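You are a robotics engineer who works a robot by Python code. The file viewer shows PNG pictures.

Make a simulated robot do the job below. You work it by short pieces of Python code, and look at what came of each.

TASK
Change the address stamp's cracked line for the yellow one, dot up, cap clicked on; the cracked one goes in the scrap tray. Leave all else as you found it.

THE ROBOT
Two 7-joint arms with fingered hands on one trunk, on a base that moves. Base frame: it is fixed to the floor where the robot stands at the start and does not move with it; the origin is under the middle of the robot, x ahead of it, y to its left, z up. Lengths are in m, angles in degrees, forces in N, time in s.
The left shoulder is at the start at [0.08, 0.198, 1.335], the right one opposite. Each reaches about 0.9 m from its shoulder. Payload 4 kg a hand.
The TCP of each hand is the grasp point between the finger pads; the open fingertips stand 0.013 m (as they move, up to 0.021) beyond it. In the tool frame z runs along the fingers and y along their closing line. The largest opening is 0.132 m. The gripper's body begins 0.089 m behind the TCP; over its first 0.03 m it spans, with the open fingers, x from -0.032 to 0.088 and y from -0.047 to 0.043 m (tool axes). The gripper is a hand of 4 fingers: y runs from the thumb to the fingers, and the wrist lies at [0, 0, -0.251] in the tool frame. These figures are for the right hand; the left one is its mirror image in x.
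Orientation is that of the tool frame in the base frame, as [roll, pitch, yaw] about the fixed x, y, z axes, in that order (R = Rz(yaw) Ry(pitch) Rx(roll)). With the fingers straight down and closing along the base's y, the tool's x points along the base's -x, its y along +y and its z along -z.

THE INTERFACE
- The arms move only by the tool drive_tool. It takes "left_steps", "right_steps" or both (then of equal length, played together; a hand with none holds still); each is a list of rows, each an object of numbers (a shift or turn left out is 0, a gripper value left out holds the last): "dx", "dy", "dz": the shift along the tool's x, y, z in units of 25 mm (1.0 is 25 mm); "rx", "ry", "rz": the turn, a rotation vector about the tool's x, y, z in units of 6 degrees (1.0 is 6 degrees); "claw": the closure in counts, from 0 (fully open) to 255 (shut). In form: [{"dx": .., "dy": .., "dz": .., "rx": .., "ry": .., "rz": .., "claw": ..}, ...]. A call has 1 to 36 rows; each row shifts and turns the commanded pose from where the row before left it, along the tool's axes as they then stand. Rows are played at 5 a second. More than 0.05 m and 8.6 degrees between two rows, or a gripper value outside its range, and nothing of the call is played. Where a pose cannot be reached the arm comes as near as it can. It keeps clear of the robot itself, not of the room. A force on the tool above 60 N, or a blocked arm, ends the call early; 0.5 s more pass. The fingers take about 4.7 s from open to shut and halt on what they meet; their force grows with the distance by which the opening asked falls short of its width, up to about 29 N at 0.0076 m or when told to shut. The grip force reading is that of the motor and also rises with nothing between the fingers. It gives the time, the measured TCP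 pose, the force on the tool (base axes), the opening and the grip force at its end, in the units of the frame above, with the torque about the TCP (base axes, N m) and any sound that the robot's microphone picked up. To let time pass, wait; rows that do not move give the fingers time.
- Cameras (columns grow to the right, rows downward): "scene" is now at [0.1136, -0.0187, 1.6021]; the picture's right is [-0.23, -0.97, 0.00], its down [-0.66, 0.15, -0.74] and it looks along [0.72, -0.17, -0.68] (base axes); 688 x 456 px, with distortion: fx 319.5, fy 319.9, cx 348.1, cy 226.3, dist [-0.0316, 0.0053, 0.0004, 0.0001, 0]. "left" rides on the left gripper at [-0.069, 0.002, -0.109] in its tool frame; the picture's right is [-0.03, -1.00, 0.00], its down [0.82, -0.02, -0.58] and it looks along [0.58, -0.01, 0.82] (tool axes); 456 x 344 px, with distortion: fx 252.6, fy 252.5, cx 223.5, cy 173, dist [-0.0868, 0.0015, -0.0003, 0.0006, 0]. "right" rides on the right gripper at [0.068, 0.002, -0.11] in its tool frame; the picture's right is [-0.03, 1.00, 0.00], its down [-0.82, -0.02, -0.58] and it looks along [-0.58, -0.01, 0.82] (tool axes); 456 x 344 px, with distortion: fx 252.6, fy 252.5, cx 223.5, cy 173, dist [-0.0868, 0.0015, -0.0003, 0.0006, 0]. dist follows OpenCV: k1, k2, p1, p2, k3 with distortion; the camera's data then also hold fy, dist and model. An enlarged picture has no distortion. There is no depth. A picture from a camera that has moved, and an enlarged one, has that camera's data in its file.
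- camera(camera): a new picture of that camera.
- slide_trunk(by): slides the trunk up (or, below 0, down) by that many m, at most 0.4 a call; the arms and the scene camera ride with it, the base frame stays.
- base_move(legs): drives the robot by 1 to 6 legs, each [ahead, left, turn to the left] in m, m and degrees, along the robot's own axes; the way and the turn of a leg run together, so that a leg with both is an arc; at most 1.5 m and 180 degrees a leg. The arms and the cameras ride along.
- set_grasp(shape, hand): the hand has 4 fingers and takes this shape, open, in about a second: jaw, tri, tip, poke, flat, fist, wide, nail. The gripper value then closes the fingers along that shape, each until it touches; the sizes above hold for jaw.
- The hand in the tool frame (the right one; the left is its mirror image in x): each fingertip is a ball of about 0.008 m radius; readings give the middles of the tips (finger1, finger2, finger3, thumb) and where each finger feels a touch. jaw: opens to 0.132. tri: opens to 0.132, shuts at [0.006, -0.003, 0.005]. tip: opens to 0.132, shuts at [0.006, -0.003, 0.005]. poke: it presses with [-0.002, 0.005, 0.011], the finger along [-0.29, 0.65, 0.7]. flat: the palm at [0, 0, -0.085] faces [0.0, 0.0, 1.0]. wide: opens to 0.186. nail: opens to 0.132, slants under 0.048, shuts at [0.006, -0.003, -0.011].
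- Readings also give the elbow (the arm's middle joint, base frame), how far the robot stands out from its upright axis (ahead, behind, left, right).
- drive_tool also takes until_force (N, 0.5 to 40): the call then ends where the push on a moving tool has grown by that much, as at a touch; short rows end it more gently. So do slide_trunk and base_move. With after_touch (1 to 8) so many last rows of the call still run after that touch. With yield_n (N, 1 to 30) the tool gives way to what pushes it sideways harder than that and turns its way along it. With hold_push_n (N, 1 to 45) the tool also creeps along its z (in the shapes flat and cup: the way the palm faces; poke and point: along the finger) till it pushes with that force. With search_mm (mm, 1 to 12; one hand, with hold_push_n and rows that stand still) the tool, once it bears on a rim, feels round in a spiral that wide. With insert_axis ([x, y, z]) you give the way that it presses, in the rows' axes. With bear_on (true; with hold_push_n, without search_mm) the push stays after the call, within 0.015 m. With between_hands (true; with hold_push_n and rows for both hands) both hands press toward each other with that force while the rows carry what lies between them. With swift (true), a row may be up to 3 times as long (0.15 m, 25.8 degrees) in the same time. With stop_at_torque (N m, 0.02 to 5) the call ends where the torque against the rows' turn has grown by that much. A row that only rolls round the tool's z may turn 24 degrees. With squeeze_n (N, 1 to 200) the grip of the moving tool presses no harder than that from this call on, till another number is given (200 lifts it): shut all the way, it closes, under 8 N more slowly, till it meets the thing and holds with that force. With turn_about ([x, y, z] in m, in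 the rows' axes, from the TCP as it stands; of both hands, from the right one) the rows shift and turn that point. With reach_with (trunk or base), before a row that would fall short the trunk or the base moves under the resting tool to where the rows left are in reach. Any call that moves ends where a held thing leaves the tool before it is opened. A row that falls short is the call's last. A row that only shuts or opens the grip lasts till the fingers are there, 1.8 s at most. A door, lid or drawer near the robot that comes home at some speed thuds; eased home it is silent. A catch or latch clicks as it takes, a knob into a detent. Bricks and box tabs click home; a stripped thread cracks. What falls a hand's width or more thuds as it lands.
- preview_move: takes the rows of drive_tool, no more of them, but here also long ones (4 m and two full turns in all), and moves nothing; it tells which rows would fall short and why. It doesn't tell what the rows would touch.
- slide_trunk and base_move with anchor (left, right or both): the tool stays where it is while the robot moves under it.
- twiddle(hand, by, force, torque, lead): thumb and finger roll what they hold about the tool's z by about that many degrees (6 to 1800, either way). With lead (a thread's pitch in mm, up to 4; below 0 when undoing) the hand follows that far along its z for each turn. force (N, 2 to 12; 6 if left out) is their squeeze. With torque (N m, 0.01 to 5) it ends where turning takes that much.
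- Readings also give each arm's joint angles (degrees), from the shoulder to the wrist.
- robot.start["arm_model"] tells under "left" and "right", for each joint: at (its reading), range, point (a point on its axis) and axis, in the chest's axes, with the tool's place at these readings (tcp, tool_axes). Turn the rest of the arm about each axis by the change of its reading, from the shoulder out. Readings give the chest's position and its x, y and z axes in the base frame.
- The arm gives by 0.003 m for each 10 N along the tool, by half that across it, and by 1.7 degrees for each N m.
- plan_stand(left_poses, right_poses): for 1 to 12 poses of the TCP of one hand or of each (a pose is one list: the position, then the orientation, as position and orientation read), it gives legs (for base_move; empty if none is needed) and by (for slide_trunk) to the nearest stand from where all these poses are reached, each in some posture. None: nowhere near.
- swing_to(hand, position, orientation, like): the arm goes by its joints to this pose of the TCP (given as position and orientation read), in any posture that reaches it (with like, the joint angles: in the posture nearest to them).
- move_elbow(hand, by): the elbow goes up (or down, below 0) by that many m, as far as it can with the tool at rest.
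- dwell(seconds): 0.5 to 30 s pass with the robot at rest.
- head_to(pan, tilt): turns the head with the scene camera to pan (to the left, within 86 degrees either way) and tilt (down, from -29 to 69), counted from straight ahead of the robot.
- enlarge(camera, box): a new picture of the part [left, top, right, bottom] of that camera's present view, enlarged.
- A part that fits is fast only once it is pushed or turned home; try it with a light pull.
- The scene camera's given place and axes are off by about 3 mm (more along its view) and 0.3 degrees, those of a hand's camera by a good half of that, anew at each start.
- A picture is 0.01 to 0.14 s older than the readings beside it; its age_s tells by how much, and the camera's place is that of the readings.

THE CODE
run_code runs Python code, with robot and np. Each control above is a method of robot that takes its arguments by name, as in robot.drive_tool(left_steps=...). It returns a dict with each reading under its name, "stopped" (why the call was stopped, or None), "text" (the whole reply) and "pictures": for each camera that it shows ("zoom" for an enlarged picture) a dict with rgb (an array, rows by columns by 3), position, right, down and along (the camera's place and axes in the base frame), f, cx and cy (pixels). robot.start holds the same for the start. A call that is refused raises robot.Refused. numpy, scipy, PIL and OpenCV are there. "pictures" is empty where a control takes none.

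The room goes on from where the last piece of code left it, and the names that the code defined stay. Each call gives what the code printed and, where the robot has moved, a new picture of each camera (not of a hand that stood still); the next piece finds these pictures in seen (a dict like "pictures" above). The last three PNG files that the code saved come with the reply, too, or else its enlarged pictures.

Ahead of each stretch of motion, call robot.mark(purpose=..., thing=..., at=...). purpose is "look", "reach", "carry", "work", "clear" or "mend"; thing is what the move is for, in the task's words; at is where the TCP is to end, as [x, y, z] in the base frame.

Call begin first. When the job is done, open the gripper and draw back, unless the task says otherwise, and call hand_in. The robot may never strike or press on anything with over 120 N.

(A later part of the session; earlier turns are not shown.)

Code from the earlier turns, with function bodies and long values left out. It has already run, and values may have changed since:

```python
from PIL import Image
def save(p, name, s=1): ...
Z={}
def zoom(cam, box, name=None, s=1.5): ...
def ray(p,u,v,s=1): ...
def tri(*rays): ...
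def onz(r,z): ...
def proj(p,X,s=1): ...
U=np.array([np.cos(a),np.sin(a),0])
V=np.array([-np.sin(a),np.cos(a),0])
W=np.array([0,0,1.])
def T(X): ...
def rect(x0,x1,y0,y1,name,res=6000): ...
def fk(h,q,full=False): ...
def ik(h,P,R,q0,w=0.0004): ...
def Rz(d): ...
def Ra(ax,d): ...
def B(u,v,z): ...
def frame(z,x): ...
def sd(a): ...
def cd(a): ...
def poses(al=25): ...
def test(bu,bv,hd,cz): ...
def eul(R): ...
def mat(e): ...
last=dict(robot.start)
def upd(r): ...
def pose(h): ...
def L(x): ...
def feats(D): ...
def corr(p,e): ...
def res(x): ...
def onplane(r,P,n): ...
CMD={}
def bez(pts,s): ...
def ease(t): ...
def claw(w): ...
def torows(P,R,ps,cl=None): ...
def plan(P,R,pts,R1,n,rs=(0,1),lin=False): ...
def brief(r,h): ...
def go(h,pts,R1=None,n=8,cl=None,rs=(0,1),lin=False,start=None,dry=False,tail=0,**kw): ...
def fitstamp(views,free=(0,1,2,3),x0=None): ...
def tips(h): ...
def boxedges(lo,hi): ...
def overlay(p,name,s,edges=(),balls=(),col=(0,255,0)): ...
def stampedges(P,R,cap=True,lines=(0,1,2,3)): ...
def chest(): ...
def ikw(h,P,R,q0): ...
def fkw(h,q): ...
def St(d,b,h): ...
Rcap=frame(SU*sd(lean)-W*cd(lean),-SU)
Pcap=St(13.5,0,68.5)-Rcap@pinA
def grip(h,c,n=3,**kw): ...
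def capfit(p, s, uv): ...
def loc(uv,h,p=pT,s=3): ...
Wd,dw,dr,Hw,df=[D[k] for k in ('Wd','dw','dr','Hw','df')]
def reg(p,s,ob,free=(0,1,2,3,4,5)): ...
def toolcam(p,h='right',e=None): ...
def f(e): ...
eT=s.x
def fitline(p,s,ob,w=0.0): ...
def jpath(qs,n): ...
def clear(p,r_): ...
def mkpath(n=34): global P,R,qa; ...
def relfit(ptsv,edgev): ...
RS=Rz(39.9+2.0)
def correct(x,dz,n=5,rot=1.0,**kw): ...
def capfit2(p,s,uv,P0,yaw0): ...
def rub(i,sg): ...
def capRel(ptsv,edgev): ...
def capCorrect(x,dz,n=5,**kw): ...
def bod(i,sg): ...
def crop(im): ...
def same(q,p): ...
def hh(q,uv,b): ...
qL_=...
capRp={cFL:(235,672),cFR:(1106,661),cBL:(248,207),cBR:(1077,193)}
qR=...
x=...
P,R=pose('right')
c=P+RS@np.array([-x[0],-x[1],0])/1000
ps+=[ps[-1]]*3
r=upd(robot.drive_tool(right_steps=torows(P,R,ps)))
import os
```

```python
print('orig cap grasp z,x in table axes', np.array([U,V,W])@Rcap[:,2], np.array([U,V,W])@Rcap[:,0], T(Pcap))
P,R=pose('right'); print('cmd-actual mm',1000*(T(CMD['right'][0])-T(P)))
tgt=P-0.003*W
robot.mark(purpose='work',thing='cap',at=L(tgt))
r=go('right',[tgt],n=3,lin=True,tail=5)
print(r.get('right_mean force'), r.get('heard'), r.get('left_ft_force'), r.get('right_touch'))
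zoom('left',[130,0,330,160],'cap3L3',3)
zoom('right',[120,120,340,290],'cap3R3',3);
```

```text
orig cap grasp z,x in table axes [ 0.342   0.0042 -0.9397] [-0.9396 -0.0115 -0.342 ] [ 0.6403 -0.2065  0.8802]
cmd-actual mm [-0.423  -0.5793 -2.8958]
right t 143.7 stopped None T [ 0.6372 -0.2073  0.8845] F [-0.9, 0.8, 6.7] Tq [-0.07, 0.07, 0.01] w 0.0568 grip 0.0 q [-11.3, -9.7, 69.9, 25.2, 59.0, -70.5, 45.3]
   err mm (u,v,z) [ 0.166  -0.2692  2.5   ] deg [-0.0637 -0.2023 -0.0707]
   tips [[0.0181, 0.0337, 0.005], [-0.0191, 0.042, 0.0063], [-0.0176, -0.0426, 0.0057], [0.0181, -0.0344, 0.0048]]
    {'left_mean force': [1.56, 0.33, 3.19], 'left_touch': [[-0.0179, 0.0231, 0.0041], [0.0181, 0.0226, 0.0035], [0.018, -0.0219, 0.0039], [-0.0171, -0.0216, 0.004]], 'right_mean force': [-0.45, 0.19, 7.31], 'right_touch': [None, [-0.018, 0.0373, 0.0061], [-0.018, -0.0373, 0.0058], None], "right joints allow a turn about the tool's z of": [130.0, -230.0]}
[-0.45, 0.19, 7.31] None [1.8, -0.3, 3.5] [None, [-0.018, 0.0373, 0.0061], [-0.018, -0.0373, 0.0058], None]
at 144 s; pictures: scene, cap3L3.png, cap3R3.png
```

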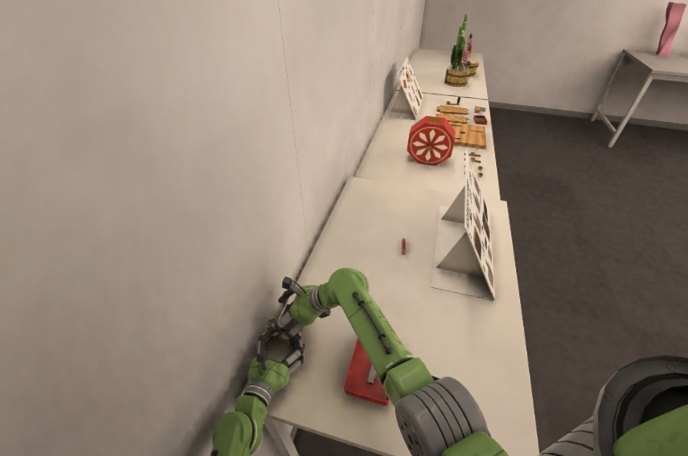

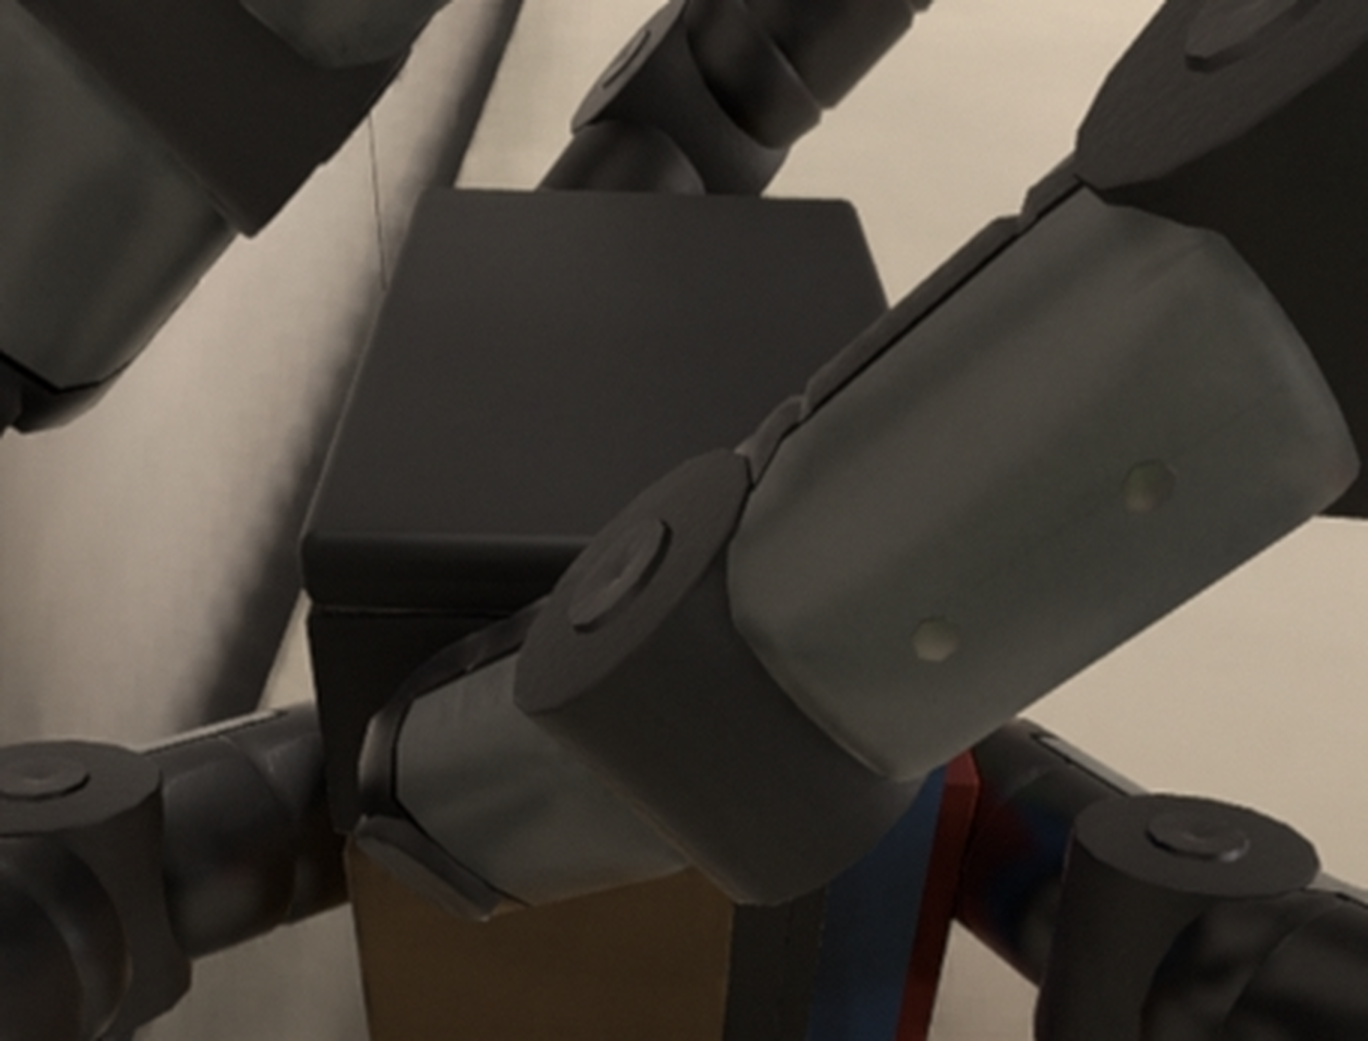

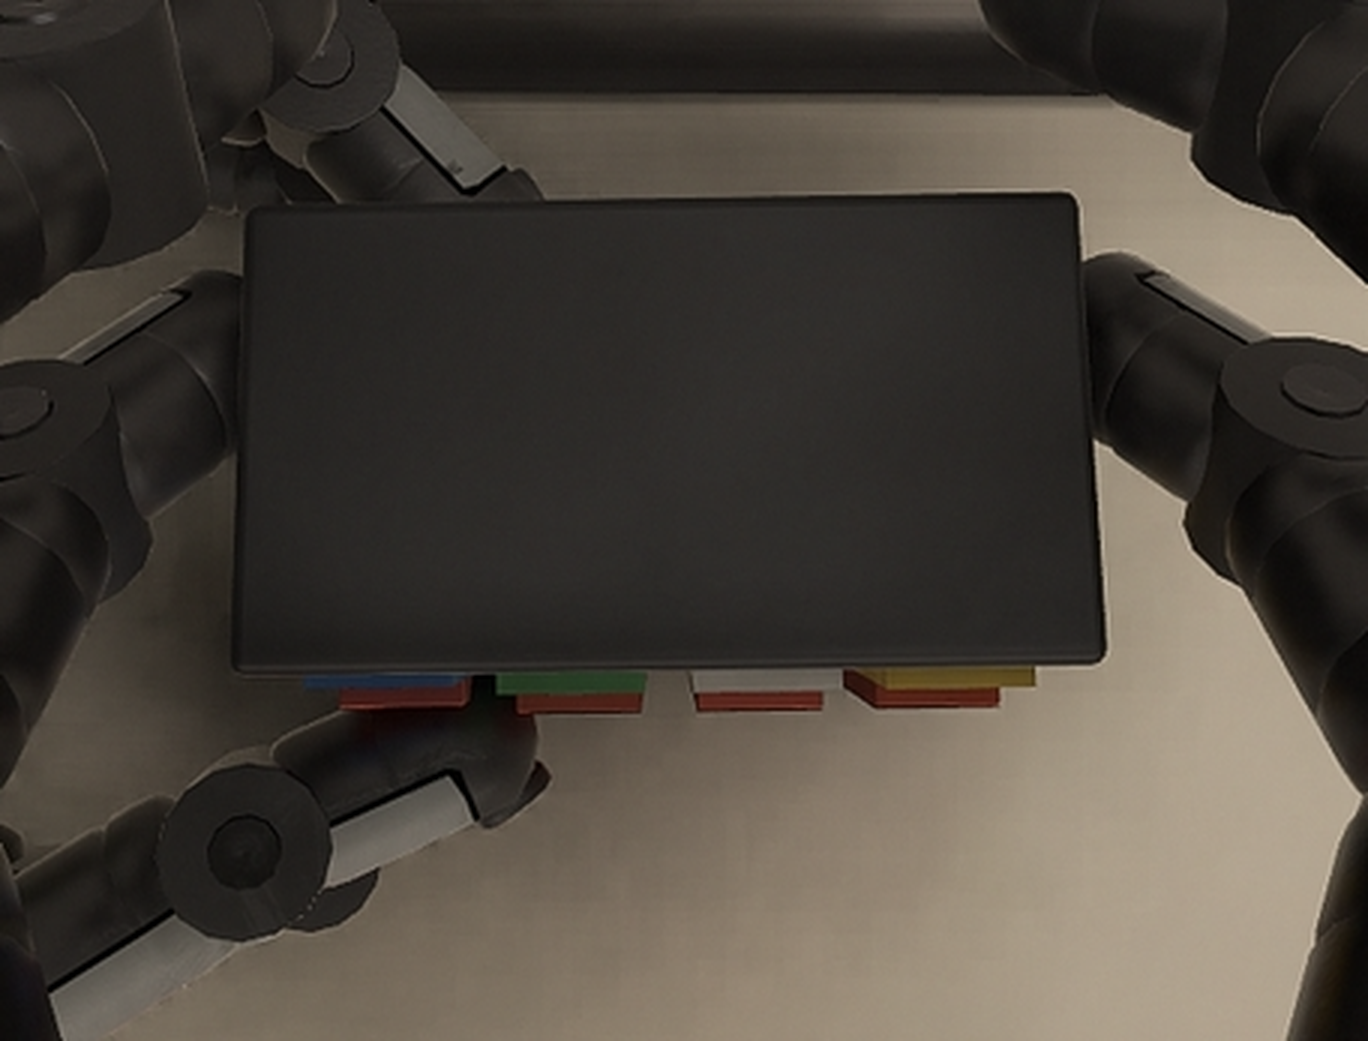

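```python
P,R=pose('right')
tgt=P-0.004*W
r=go('right',[tgt],n=4,lin=True,tail=3)
print(r.get('right_mean force'), r.get('heard'), r.get('left_ft_force'), r.get('right_touch'))
zoom('left',[130,0,330,160],'cap3L4',3)
zoom('right',[120,120,340,290],'cap3R4',3);
```

```text
right t 145.6 stopped None T [ 0.6392 -0.2066  0.884 ] F [-3.6, -0.3, 13.3] Tq [-0.06, 0.2, -0.03] w 0.0568 grip 0.0 q [-11.3, -9.3, 69.4, 25.1, 59.0, -70.3, 45.0]
   err mm (u,v,z) [1.9985 0.6753 3.5   ] deg [ 0.  0. -0.]
   tips [[0.0181, 0.0337, 0.005], [-0.0181, 0.0408, 0.0058], [-0.0176, -0.0426, 0.0057], [0.0181, -0.0344, 0.0048]]
    {'left_mean force': [2.76, 0.0, 1.98], 'left_touch': [[-0.0179, 0.0225, 0.0033], [0.0184, 0.0228, 0.0047], [0.0177, -0.0227, 0.0039], [-0.0181, -0.0219, 0.0051]], 'right_mean force': [-2.85, -0.44, 12.78], 'right_touch': [None, [-0.0179, 0.0361, 0.0057], [-0.0184, -0.0369, 0.0059], None], "right joints allow a turn about the tool's z of": [130.0, -230.0], 'heard': 'snap'}
[-2.85, -0.44, 12.78] snap [2.7, 0.1, 2.6] [None, [-0.0179, 0.0361, 0.0057], [-0.0184, -0.0369, 0.0059], None]
at 146 s; pictures: scene, cap3L4.png, cap3R4.png
```

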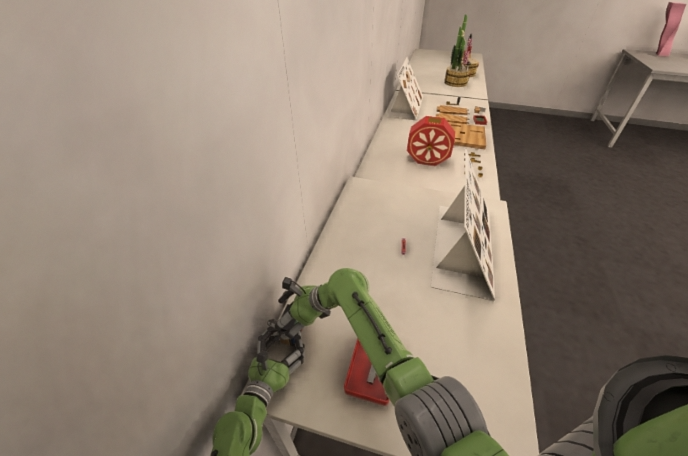

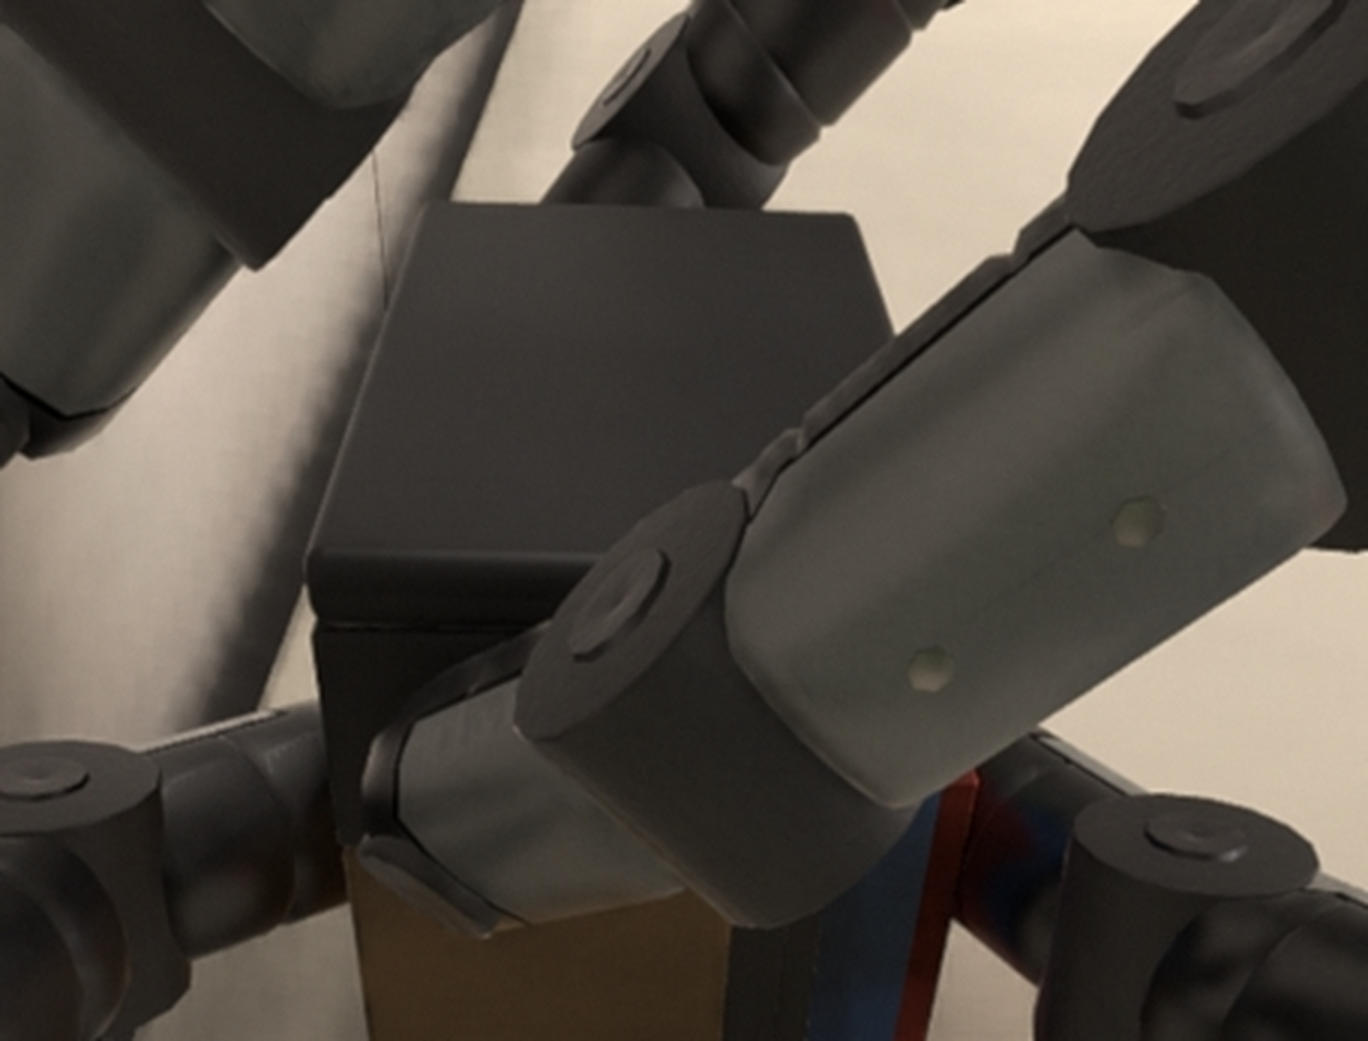

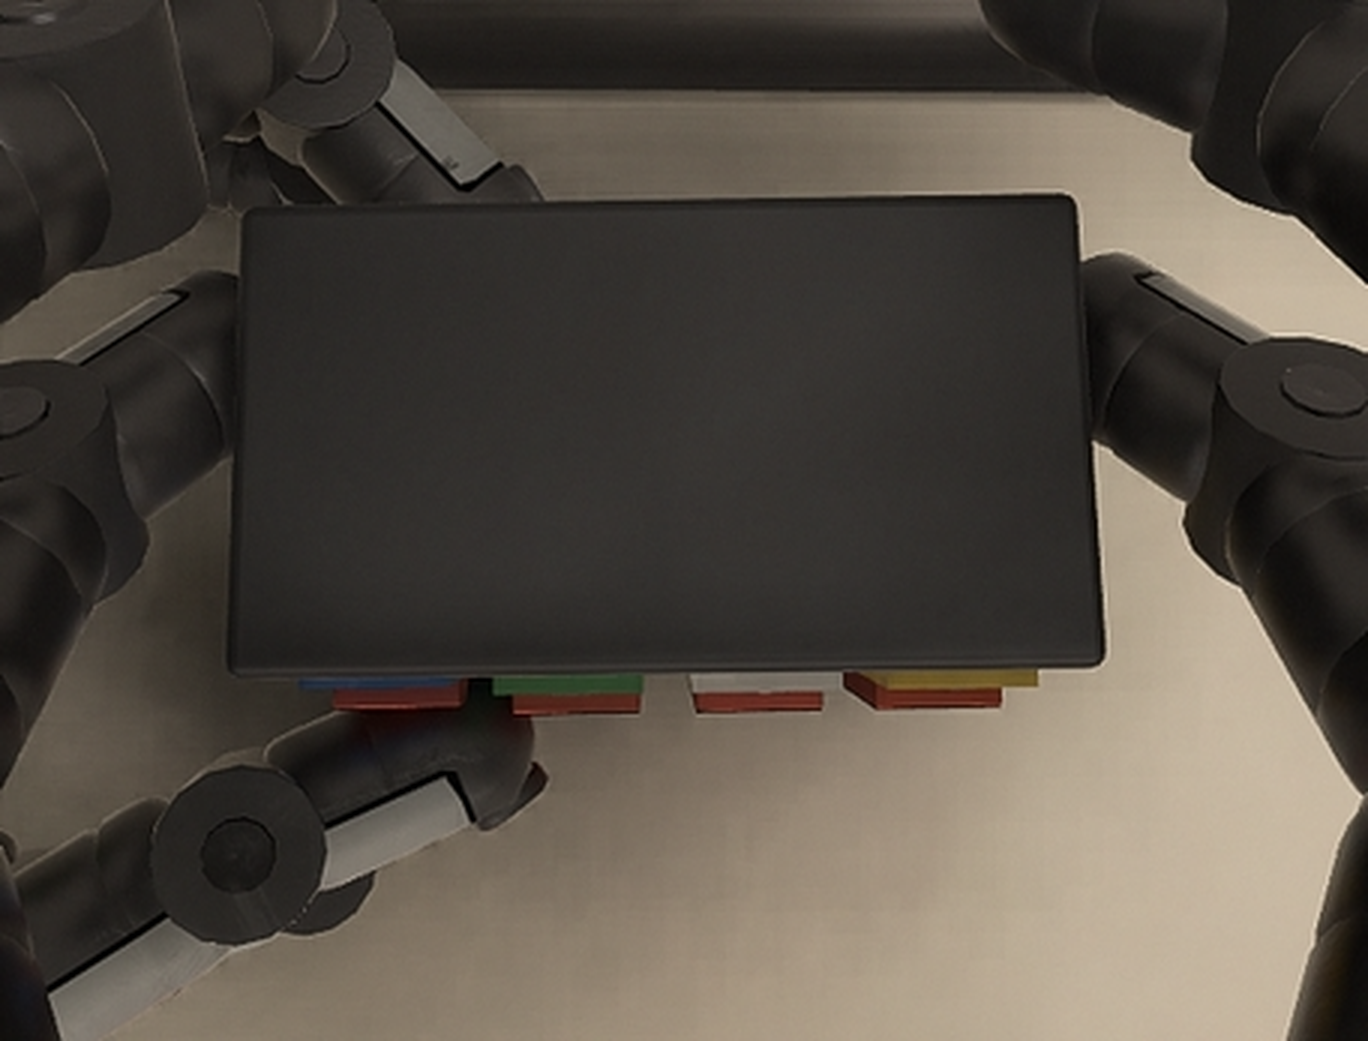

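```python
P,R=pose('right')
robot.mark(purpose='work',thing='cap',at=L(P+0.001*W))
r=go('right',[P+0.0075*W],n=4,lin=True,tail=3)
fz=r['right_mean force'][2]; print(r.get('right_mean force'), r.get('heard'), r.get('left_mean force'))
for _ in range(2):
    if fz>-1.3 and not r.get('heard'):
        P,R=pose('right'); d=float(np.clip((fz+2.0)*0.0005,0.0005,0.0025))
        r=go('right',[P+d*W],n=2,lin=True,tail=3)
        fz=r['right_mean force'][2]; print(d, r.get('right_mean force'), r.get('heard'), r.get('left_mean force'))
zoom('left',[130,0,330,160],'cap3L5',3);
```

```text
right t 147.5 stopped None T [ 0.6374 -0.207   0.8843] F [-0.7, -2.0, -1.1] Tq [-0.03, 0.01, -0.03] w 0.057 grip 0.1 q [-11.3, -9.9, 70.1, 25.3, 58.9, -70.8, 45.5]
   err mm (u,v,z) [-1.7419 -0.3684 -7.2   ] deg [0.205  0.2073 0.2121]
   tips [[0.0181, 0.0337, 0.005], [-0.0185, 0.0425, 0.0064], [-0.0176, -0.0426, 0.0057], [0.0181, -0.0344, 0.0048]]
    {'left_mean force': [0.42, 0.75, 3.95], 'left_touch': [[-0.0183, 0.0226, 0.0044], [0.018, 0.0231, 0.0042], [0.018, -0.0222, 0.0034], [-0.0181, -0.0225, 0.0056]], 'right_mean force': [-0.18, -1.27, -0.75], 'right_touch': [None, [-0.0177, 0.0371, 0.006], [-0.0172, -0.037, 0.0059], None], "right joints allow a turn about the tool's z of": [130.0, -230.0]}
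[-0.18, -1.27, -0.75] None [0.42, 0.75, 3.95]
right t 149.0 stopped None T [ 0.637  -0.207   0.8844] F [0.7, 0.1, -1.3] Tq [0.01, -0.03, 0.0] w 0.057 grip 0.0 q [-11.3, -10.0, 70.2, 25.4, 59.0, -70.8, 45.4]
   err mm (u,v,z) [-0.4226 -0.0377 -0.525 ] deg [ 0.0035 -0.0999 -0.    ]
   tips [[0.0181, 0.0337, 0.005], [-0.0183, 0.0403, 0.0057], [-0.0176, -0.0426, 0.0057], [0.0181, -0.0344, 0.0048]]
    {'left_mean force': [0.05, 0.24, 3.78], 'left_touch': [[-0.0185, 0.0226, 0.0041], [0.0178, 0.0229, 0.0037], [0.0181, -0.0217, 0.0038], [-0.0187, -0.0219, 0.0054]], 'right_mean force': [0.49, -0.13, -1.46], 'right_touch': [None, [-0.018, 0.0376, 0.006], [-0.0184, -0.037, 0.0055], None], "right joints allow a turn about the tool's z of": [130.0, -230.0]}
0.000625 [0.49, -0.13, -1.46] None [0.05, 0.24, 3.78]
at 149 s; pictures: scene, cap3L5.png
```

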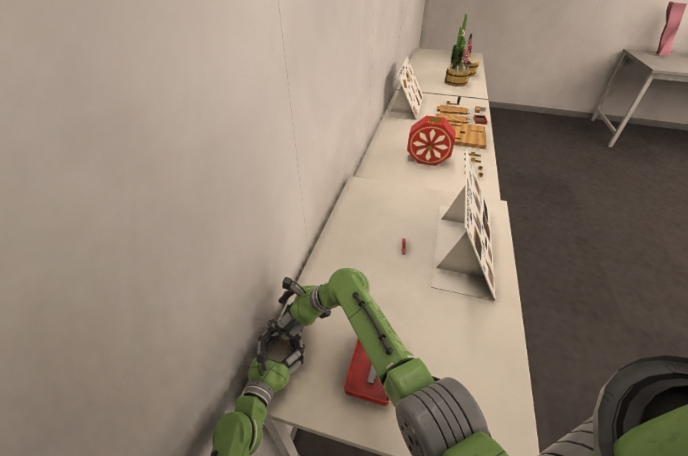

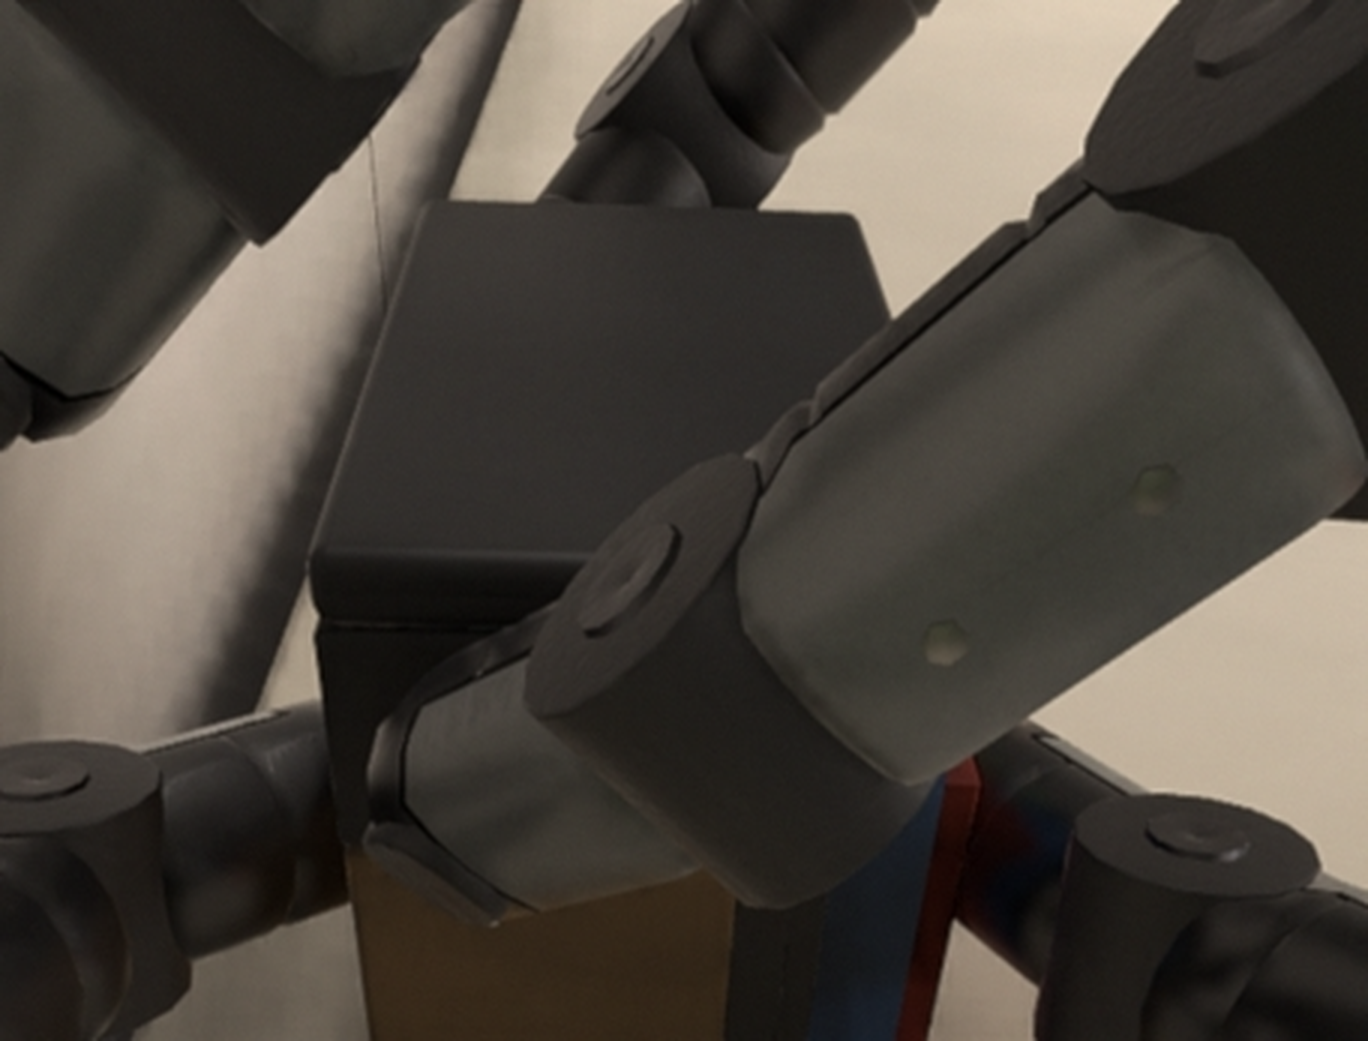

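```python
P,R=pose('right')
end=B(.54,-.26,.98)
pts=[P-0.05*R[:,2]+0.01*W, P-0.09*R[:,2]+0.015*W, end]
go('right',pts,n=9,dry=True)
robot.mark(purpose='clear',thing='cap',at=L(end))
r=grip('right',claw(.083),n=2); print(r.get('heard'), r.get('right_touch'))
if r['right_gripper_width']>0.079 and not any(r.get('right_touch') or []):
    r=go('right',pts,n=9); print(r.get('heard'))
zoom('left',[130,0,330,160],'cap3L6',3)
zoom('right',[120,120,340,340],'cap3R6',2);
```

```text
every row is in reach
right fingertips at the last pose, as now bent (base frame): [[0.954, -0.109, 0.989], [0.94, -0.131, 0.963], [0.885, -0.068, 0.962], [0.909, -0.058, 0.989]]
right t 152.9 stopped None T [ 0.6376 -0.2062  0.8852] F [0.5, 0.0, 0.5] Tq [0.01, -0.02, 0.01] w 0.0828 grip 0.0 q [-11.3, -10.0, 70.2, 25.4, 59.0, -70.8, 45.5]
   err mm (u,v,z) [0.1421 0.7936 0.275 ] deg [ 0.0035 -0.0999 -0.    ]
   tips [[0.0179, 0.0491, 0.0049], [-0.0176, 0.0485, 0.005], [-0.0178, -0.0492, 0.0052], [0.0173, -0.0494, 0.0053]]
    {'left_mean force': [0.21, 0.1, 4.1], 'left_touch': [[-0.0176, 0.0225, 0.0036], [0.0182, 0.023, 0.0046], [0.0186, -0.0218, 0.0038], [-0.0179, -0.0211, 0.0046]], 'right_mean force': [0.43, 0.16, -0.96], "right joints allow a turn about the tool's z of": [130.0, -230.0]}
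None None
right t 155.3 stopped None T [ 0.5397 -0.2602  0.978 ] F [0.1, -0.3, -1.0] Tq [0.0, -0.01, -0.01] w 0.0828 grip 0.1 q [3.5, -16.5, 84.5, 30.5, 69.8, -95.3, 51.5]
   err mm (u,v,z) [-0.3172 -0.1517 -2.    ] deg [-0. -0.  0.]
   tips [[0.0179, 0.0491, 0.0049], [-0.0176, 0.0485, 0.005], [-0.0178, -0.0492, 0.0052], [0.0173, -0.0494, 0.0053]]
    {'left_touch': [[-0.0182, 0.0235, 0.0047], [0.0184, 0.022, 0.0042], [0.0178, -0.0218, 0.0038], [-0.019, -0.0221, 0.0053]], "right joints allow a turn about the tool's z of": [120.0, -240.0]}
None
at 155 s; pictures: scene, right, cap3L6.png, cap3R6.png
```

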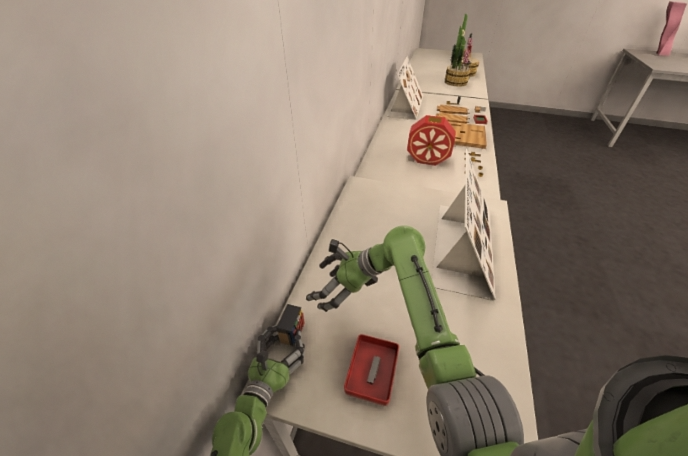

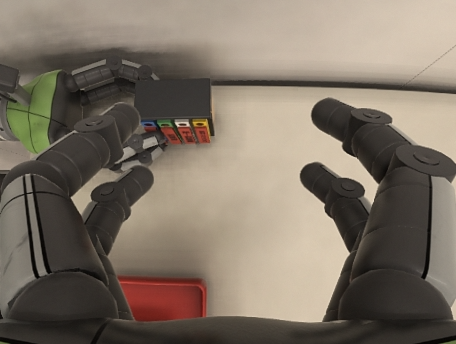

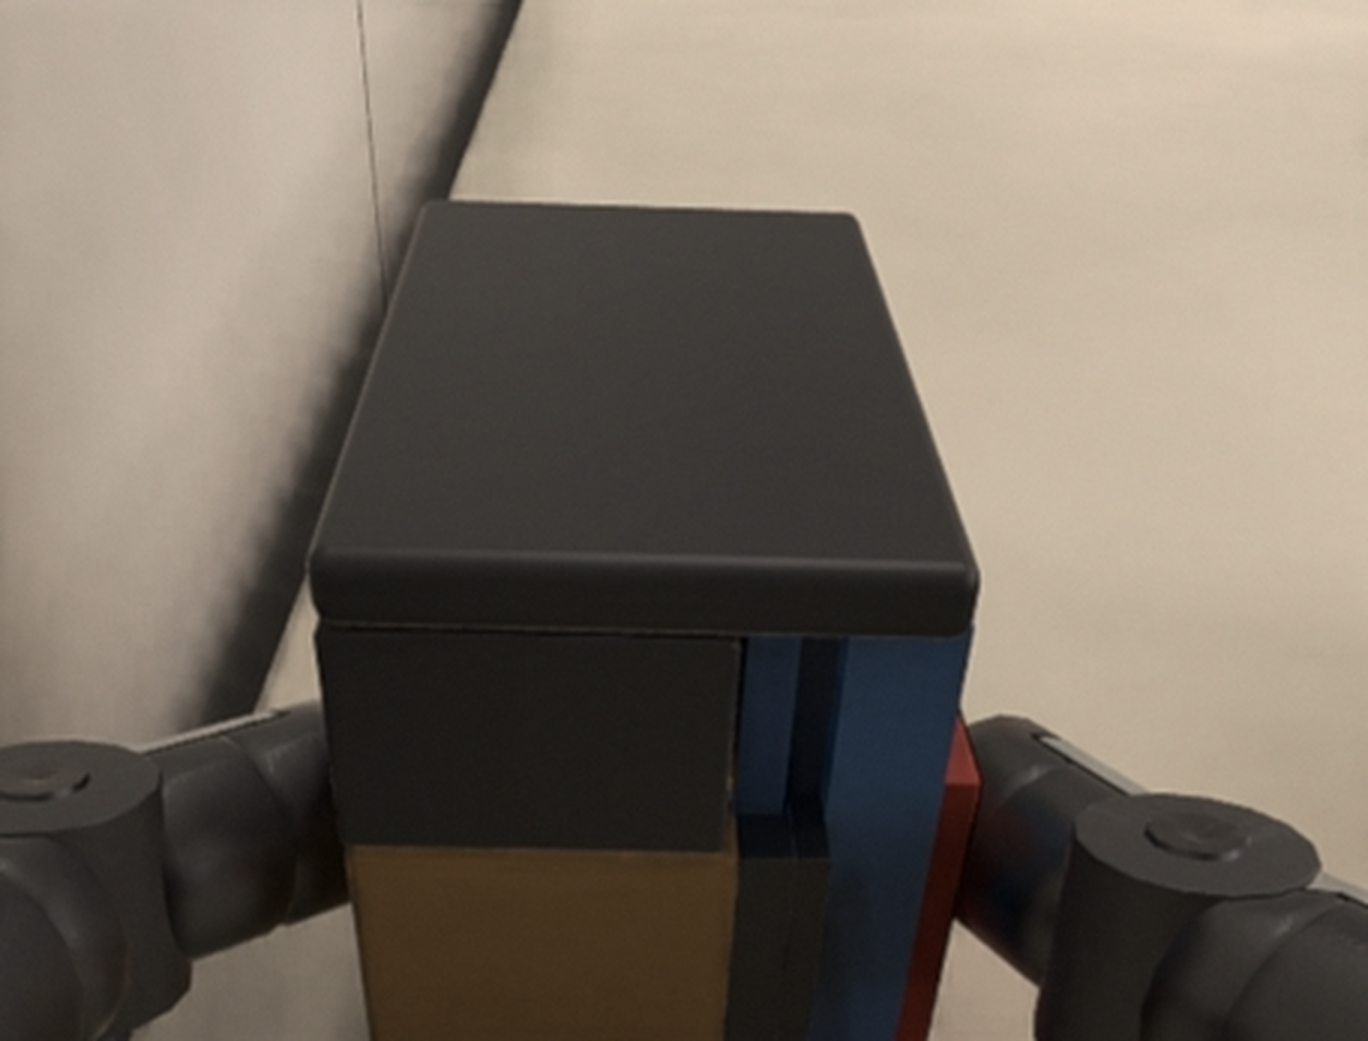

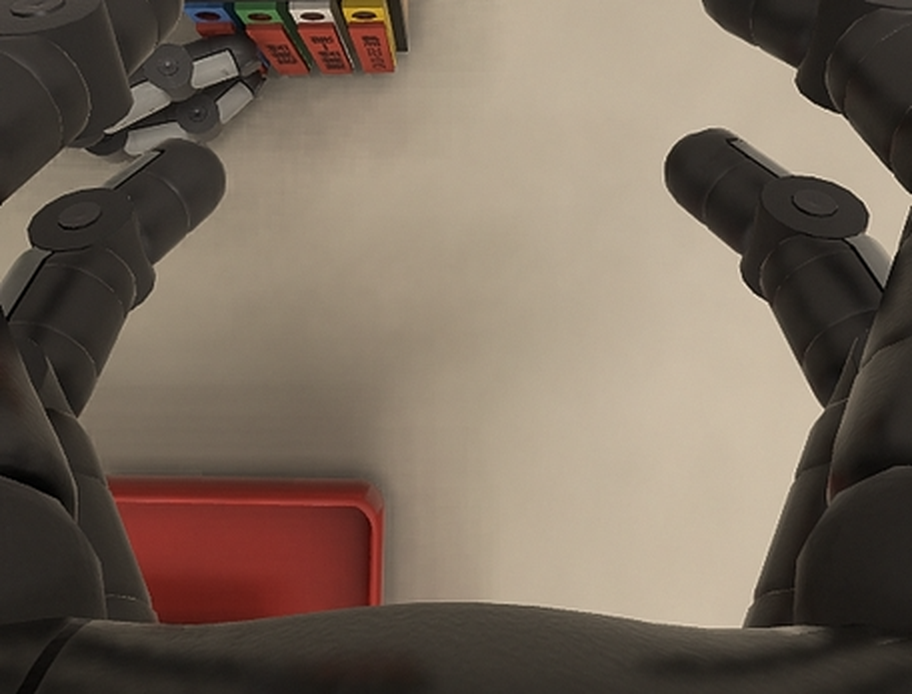

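```python
P,R=pose('left'); print(T(P))
end=B(.575,-.075,.885)
pts=[P-0.05*R[:,2], P-0.08*R[:,2]+0.005*W, end]
go('left',pts,n=9,dry=True)
robot.mark(purpose='clear',thing='address stamp',at=L(end))
r=grip('left',claw(.064),n=2); print(r.get('heard'), r.get('left_touch'))
if r['left_gripper_width']>0.058 and not any(r.get('left_touch') or []):
    r=go('left',pts,n=9); print(r.get('heard'))
zoom('right',[115,60,245,160],'finR',2.5)
zoom('scene',[250,280,420,415],'finS',1.5)
zoom('left',[60,0,340,200],'finL',2);
```

```text
[ 0.6152 -0.1784  0.834 ]
every row is in reach
left fingertips at the last pose, as now bent (base frame): [[0.853, 0.082, 0.901], [0.85, 0.088, 0.865], [0.809, 0.052, 0.865], [0.814, 0.047, 0.901]]
left t 156.9 stopped None T [ 0.6165 -0.178   0.8315] F [0.0, -0.6, 0.0] Tq [-0.02, 0.01, 0.02] w 0.0642 grip 0.0 q [-9.0, -15.3, 11.8, 75.2, 117.9, -23.2, -20.8]
   err mm (u,v,z) [-1.522  -1.2831 -2.3   ] deg [-0.0017  0.0701 -0.2938]
   tips [[-0.017, 0.0401, 0.0049], [0.0176, 0.0401, 0.0049], [0.0181, -0.0393, 0.0052], [-0.0187, -0.0404, 0.0052]]
    {'left_mean force': [0.0, 0.25, 1.27], 'right_mean force': [0.11, -0.01, 0.06], "left joints allow a turn about the tool's z of": [150.0, -220.0]}
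None None
left t 159.0 stopped None T [ 0.5752 -0.0755  0.886 ] F [-0.9, -0.2, 0.6] Tq [0.04, -0.01, -0.02] w 0.0642 grip 0.1 q [-10.5, -40.6, 19.1, 97.0, 107.7, -20.2, -11.2]
   err mm (u,v,z) [ 0.1716 -0.5295  1.    ] deg [-0.0991 -0.0372  0.0969]
   tips [[-0.017, 0.0401, 0.0049], [0.0176, 0.0401, 0.0049], [0.0181, -0.0393, 0.0052], [-0.0187, -0.0404, 0.0052]]
    {"left joints allow a turn about the tool's z of": [160.0, -220.0]}
None
at 159 s; pictures: scene, left, finR.png, finS.png, finL.png
```

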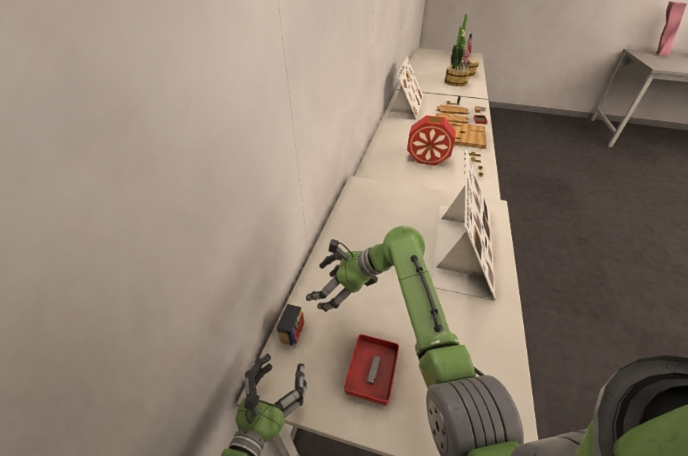

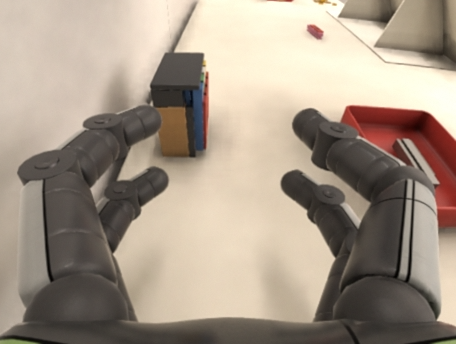

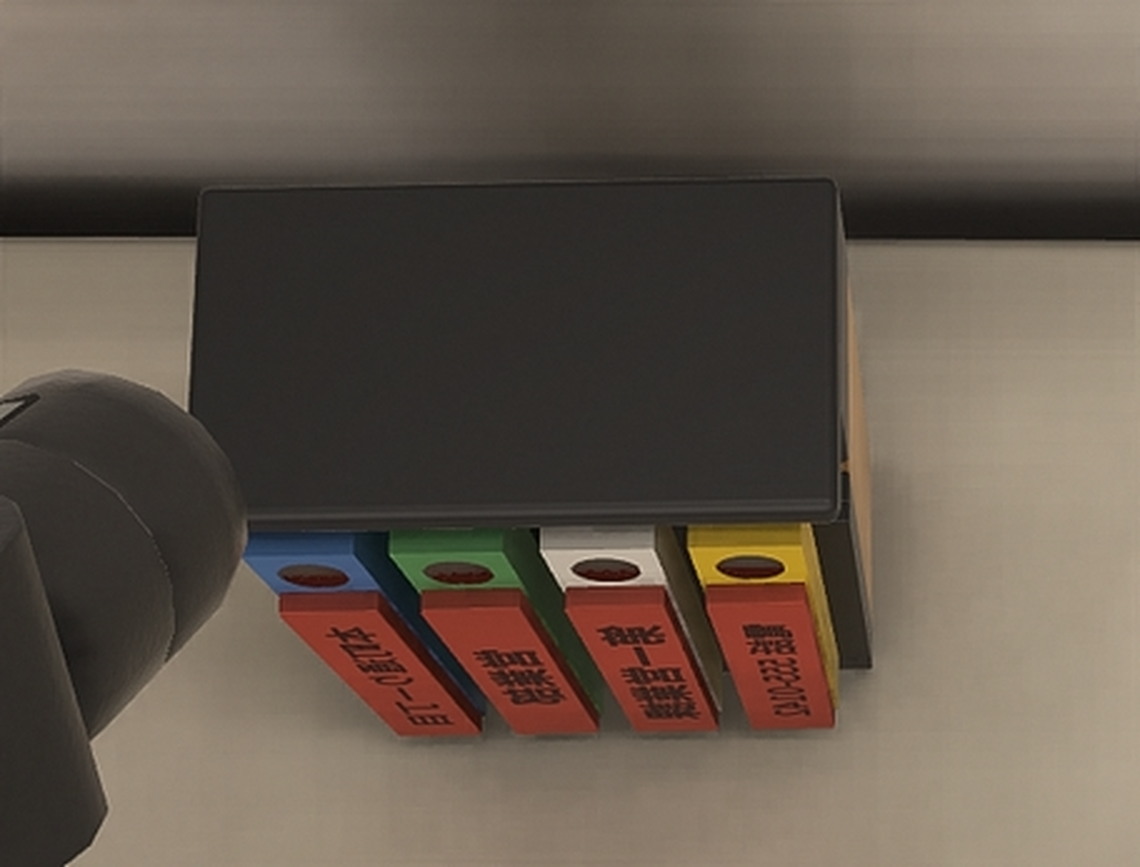

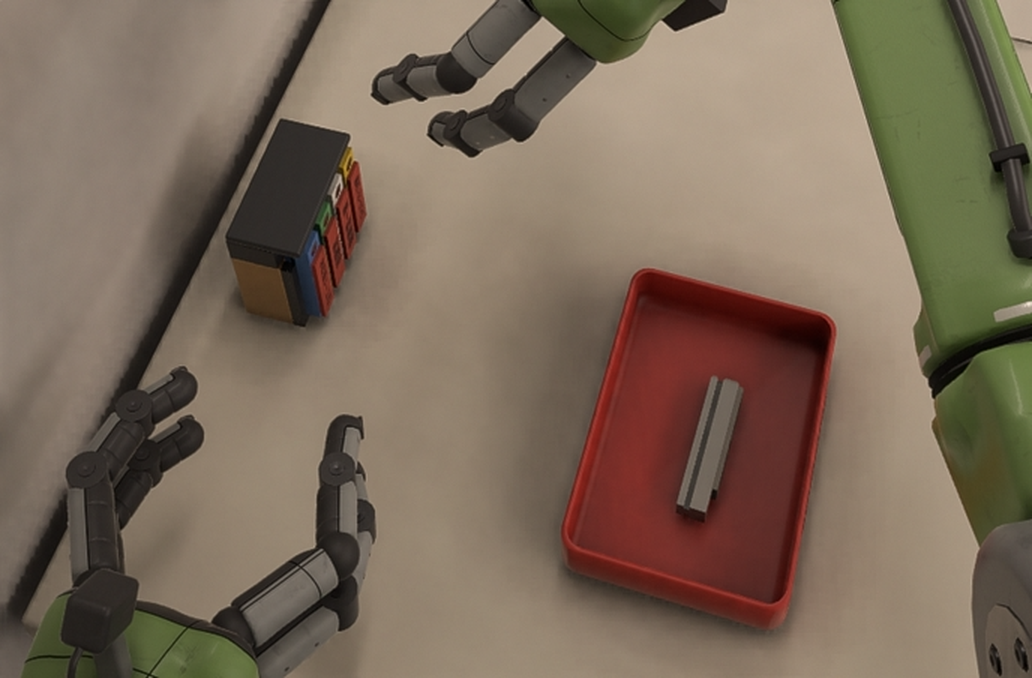

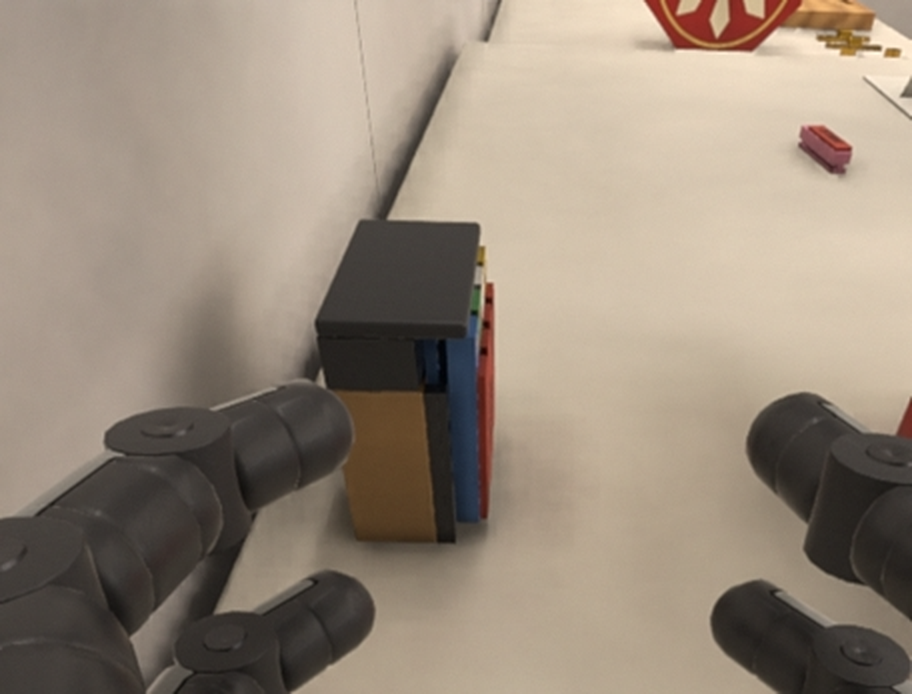

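Request:
hand_in()

```text
Handed in.
```

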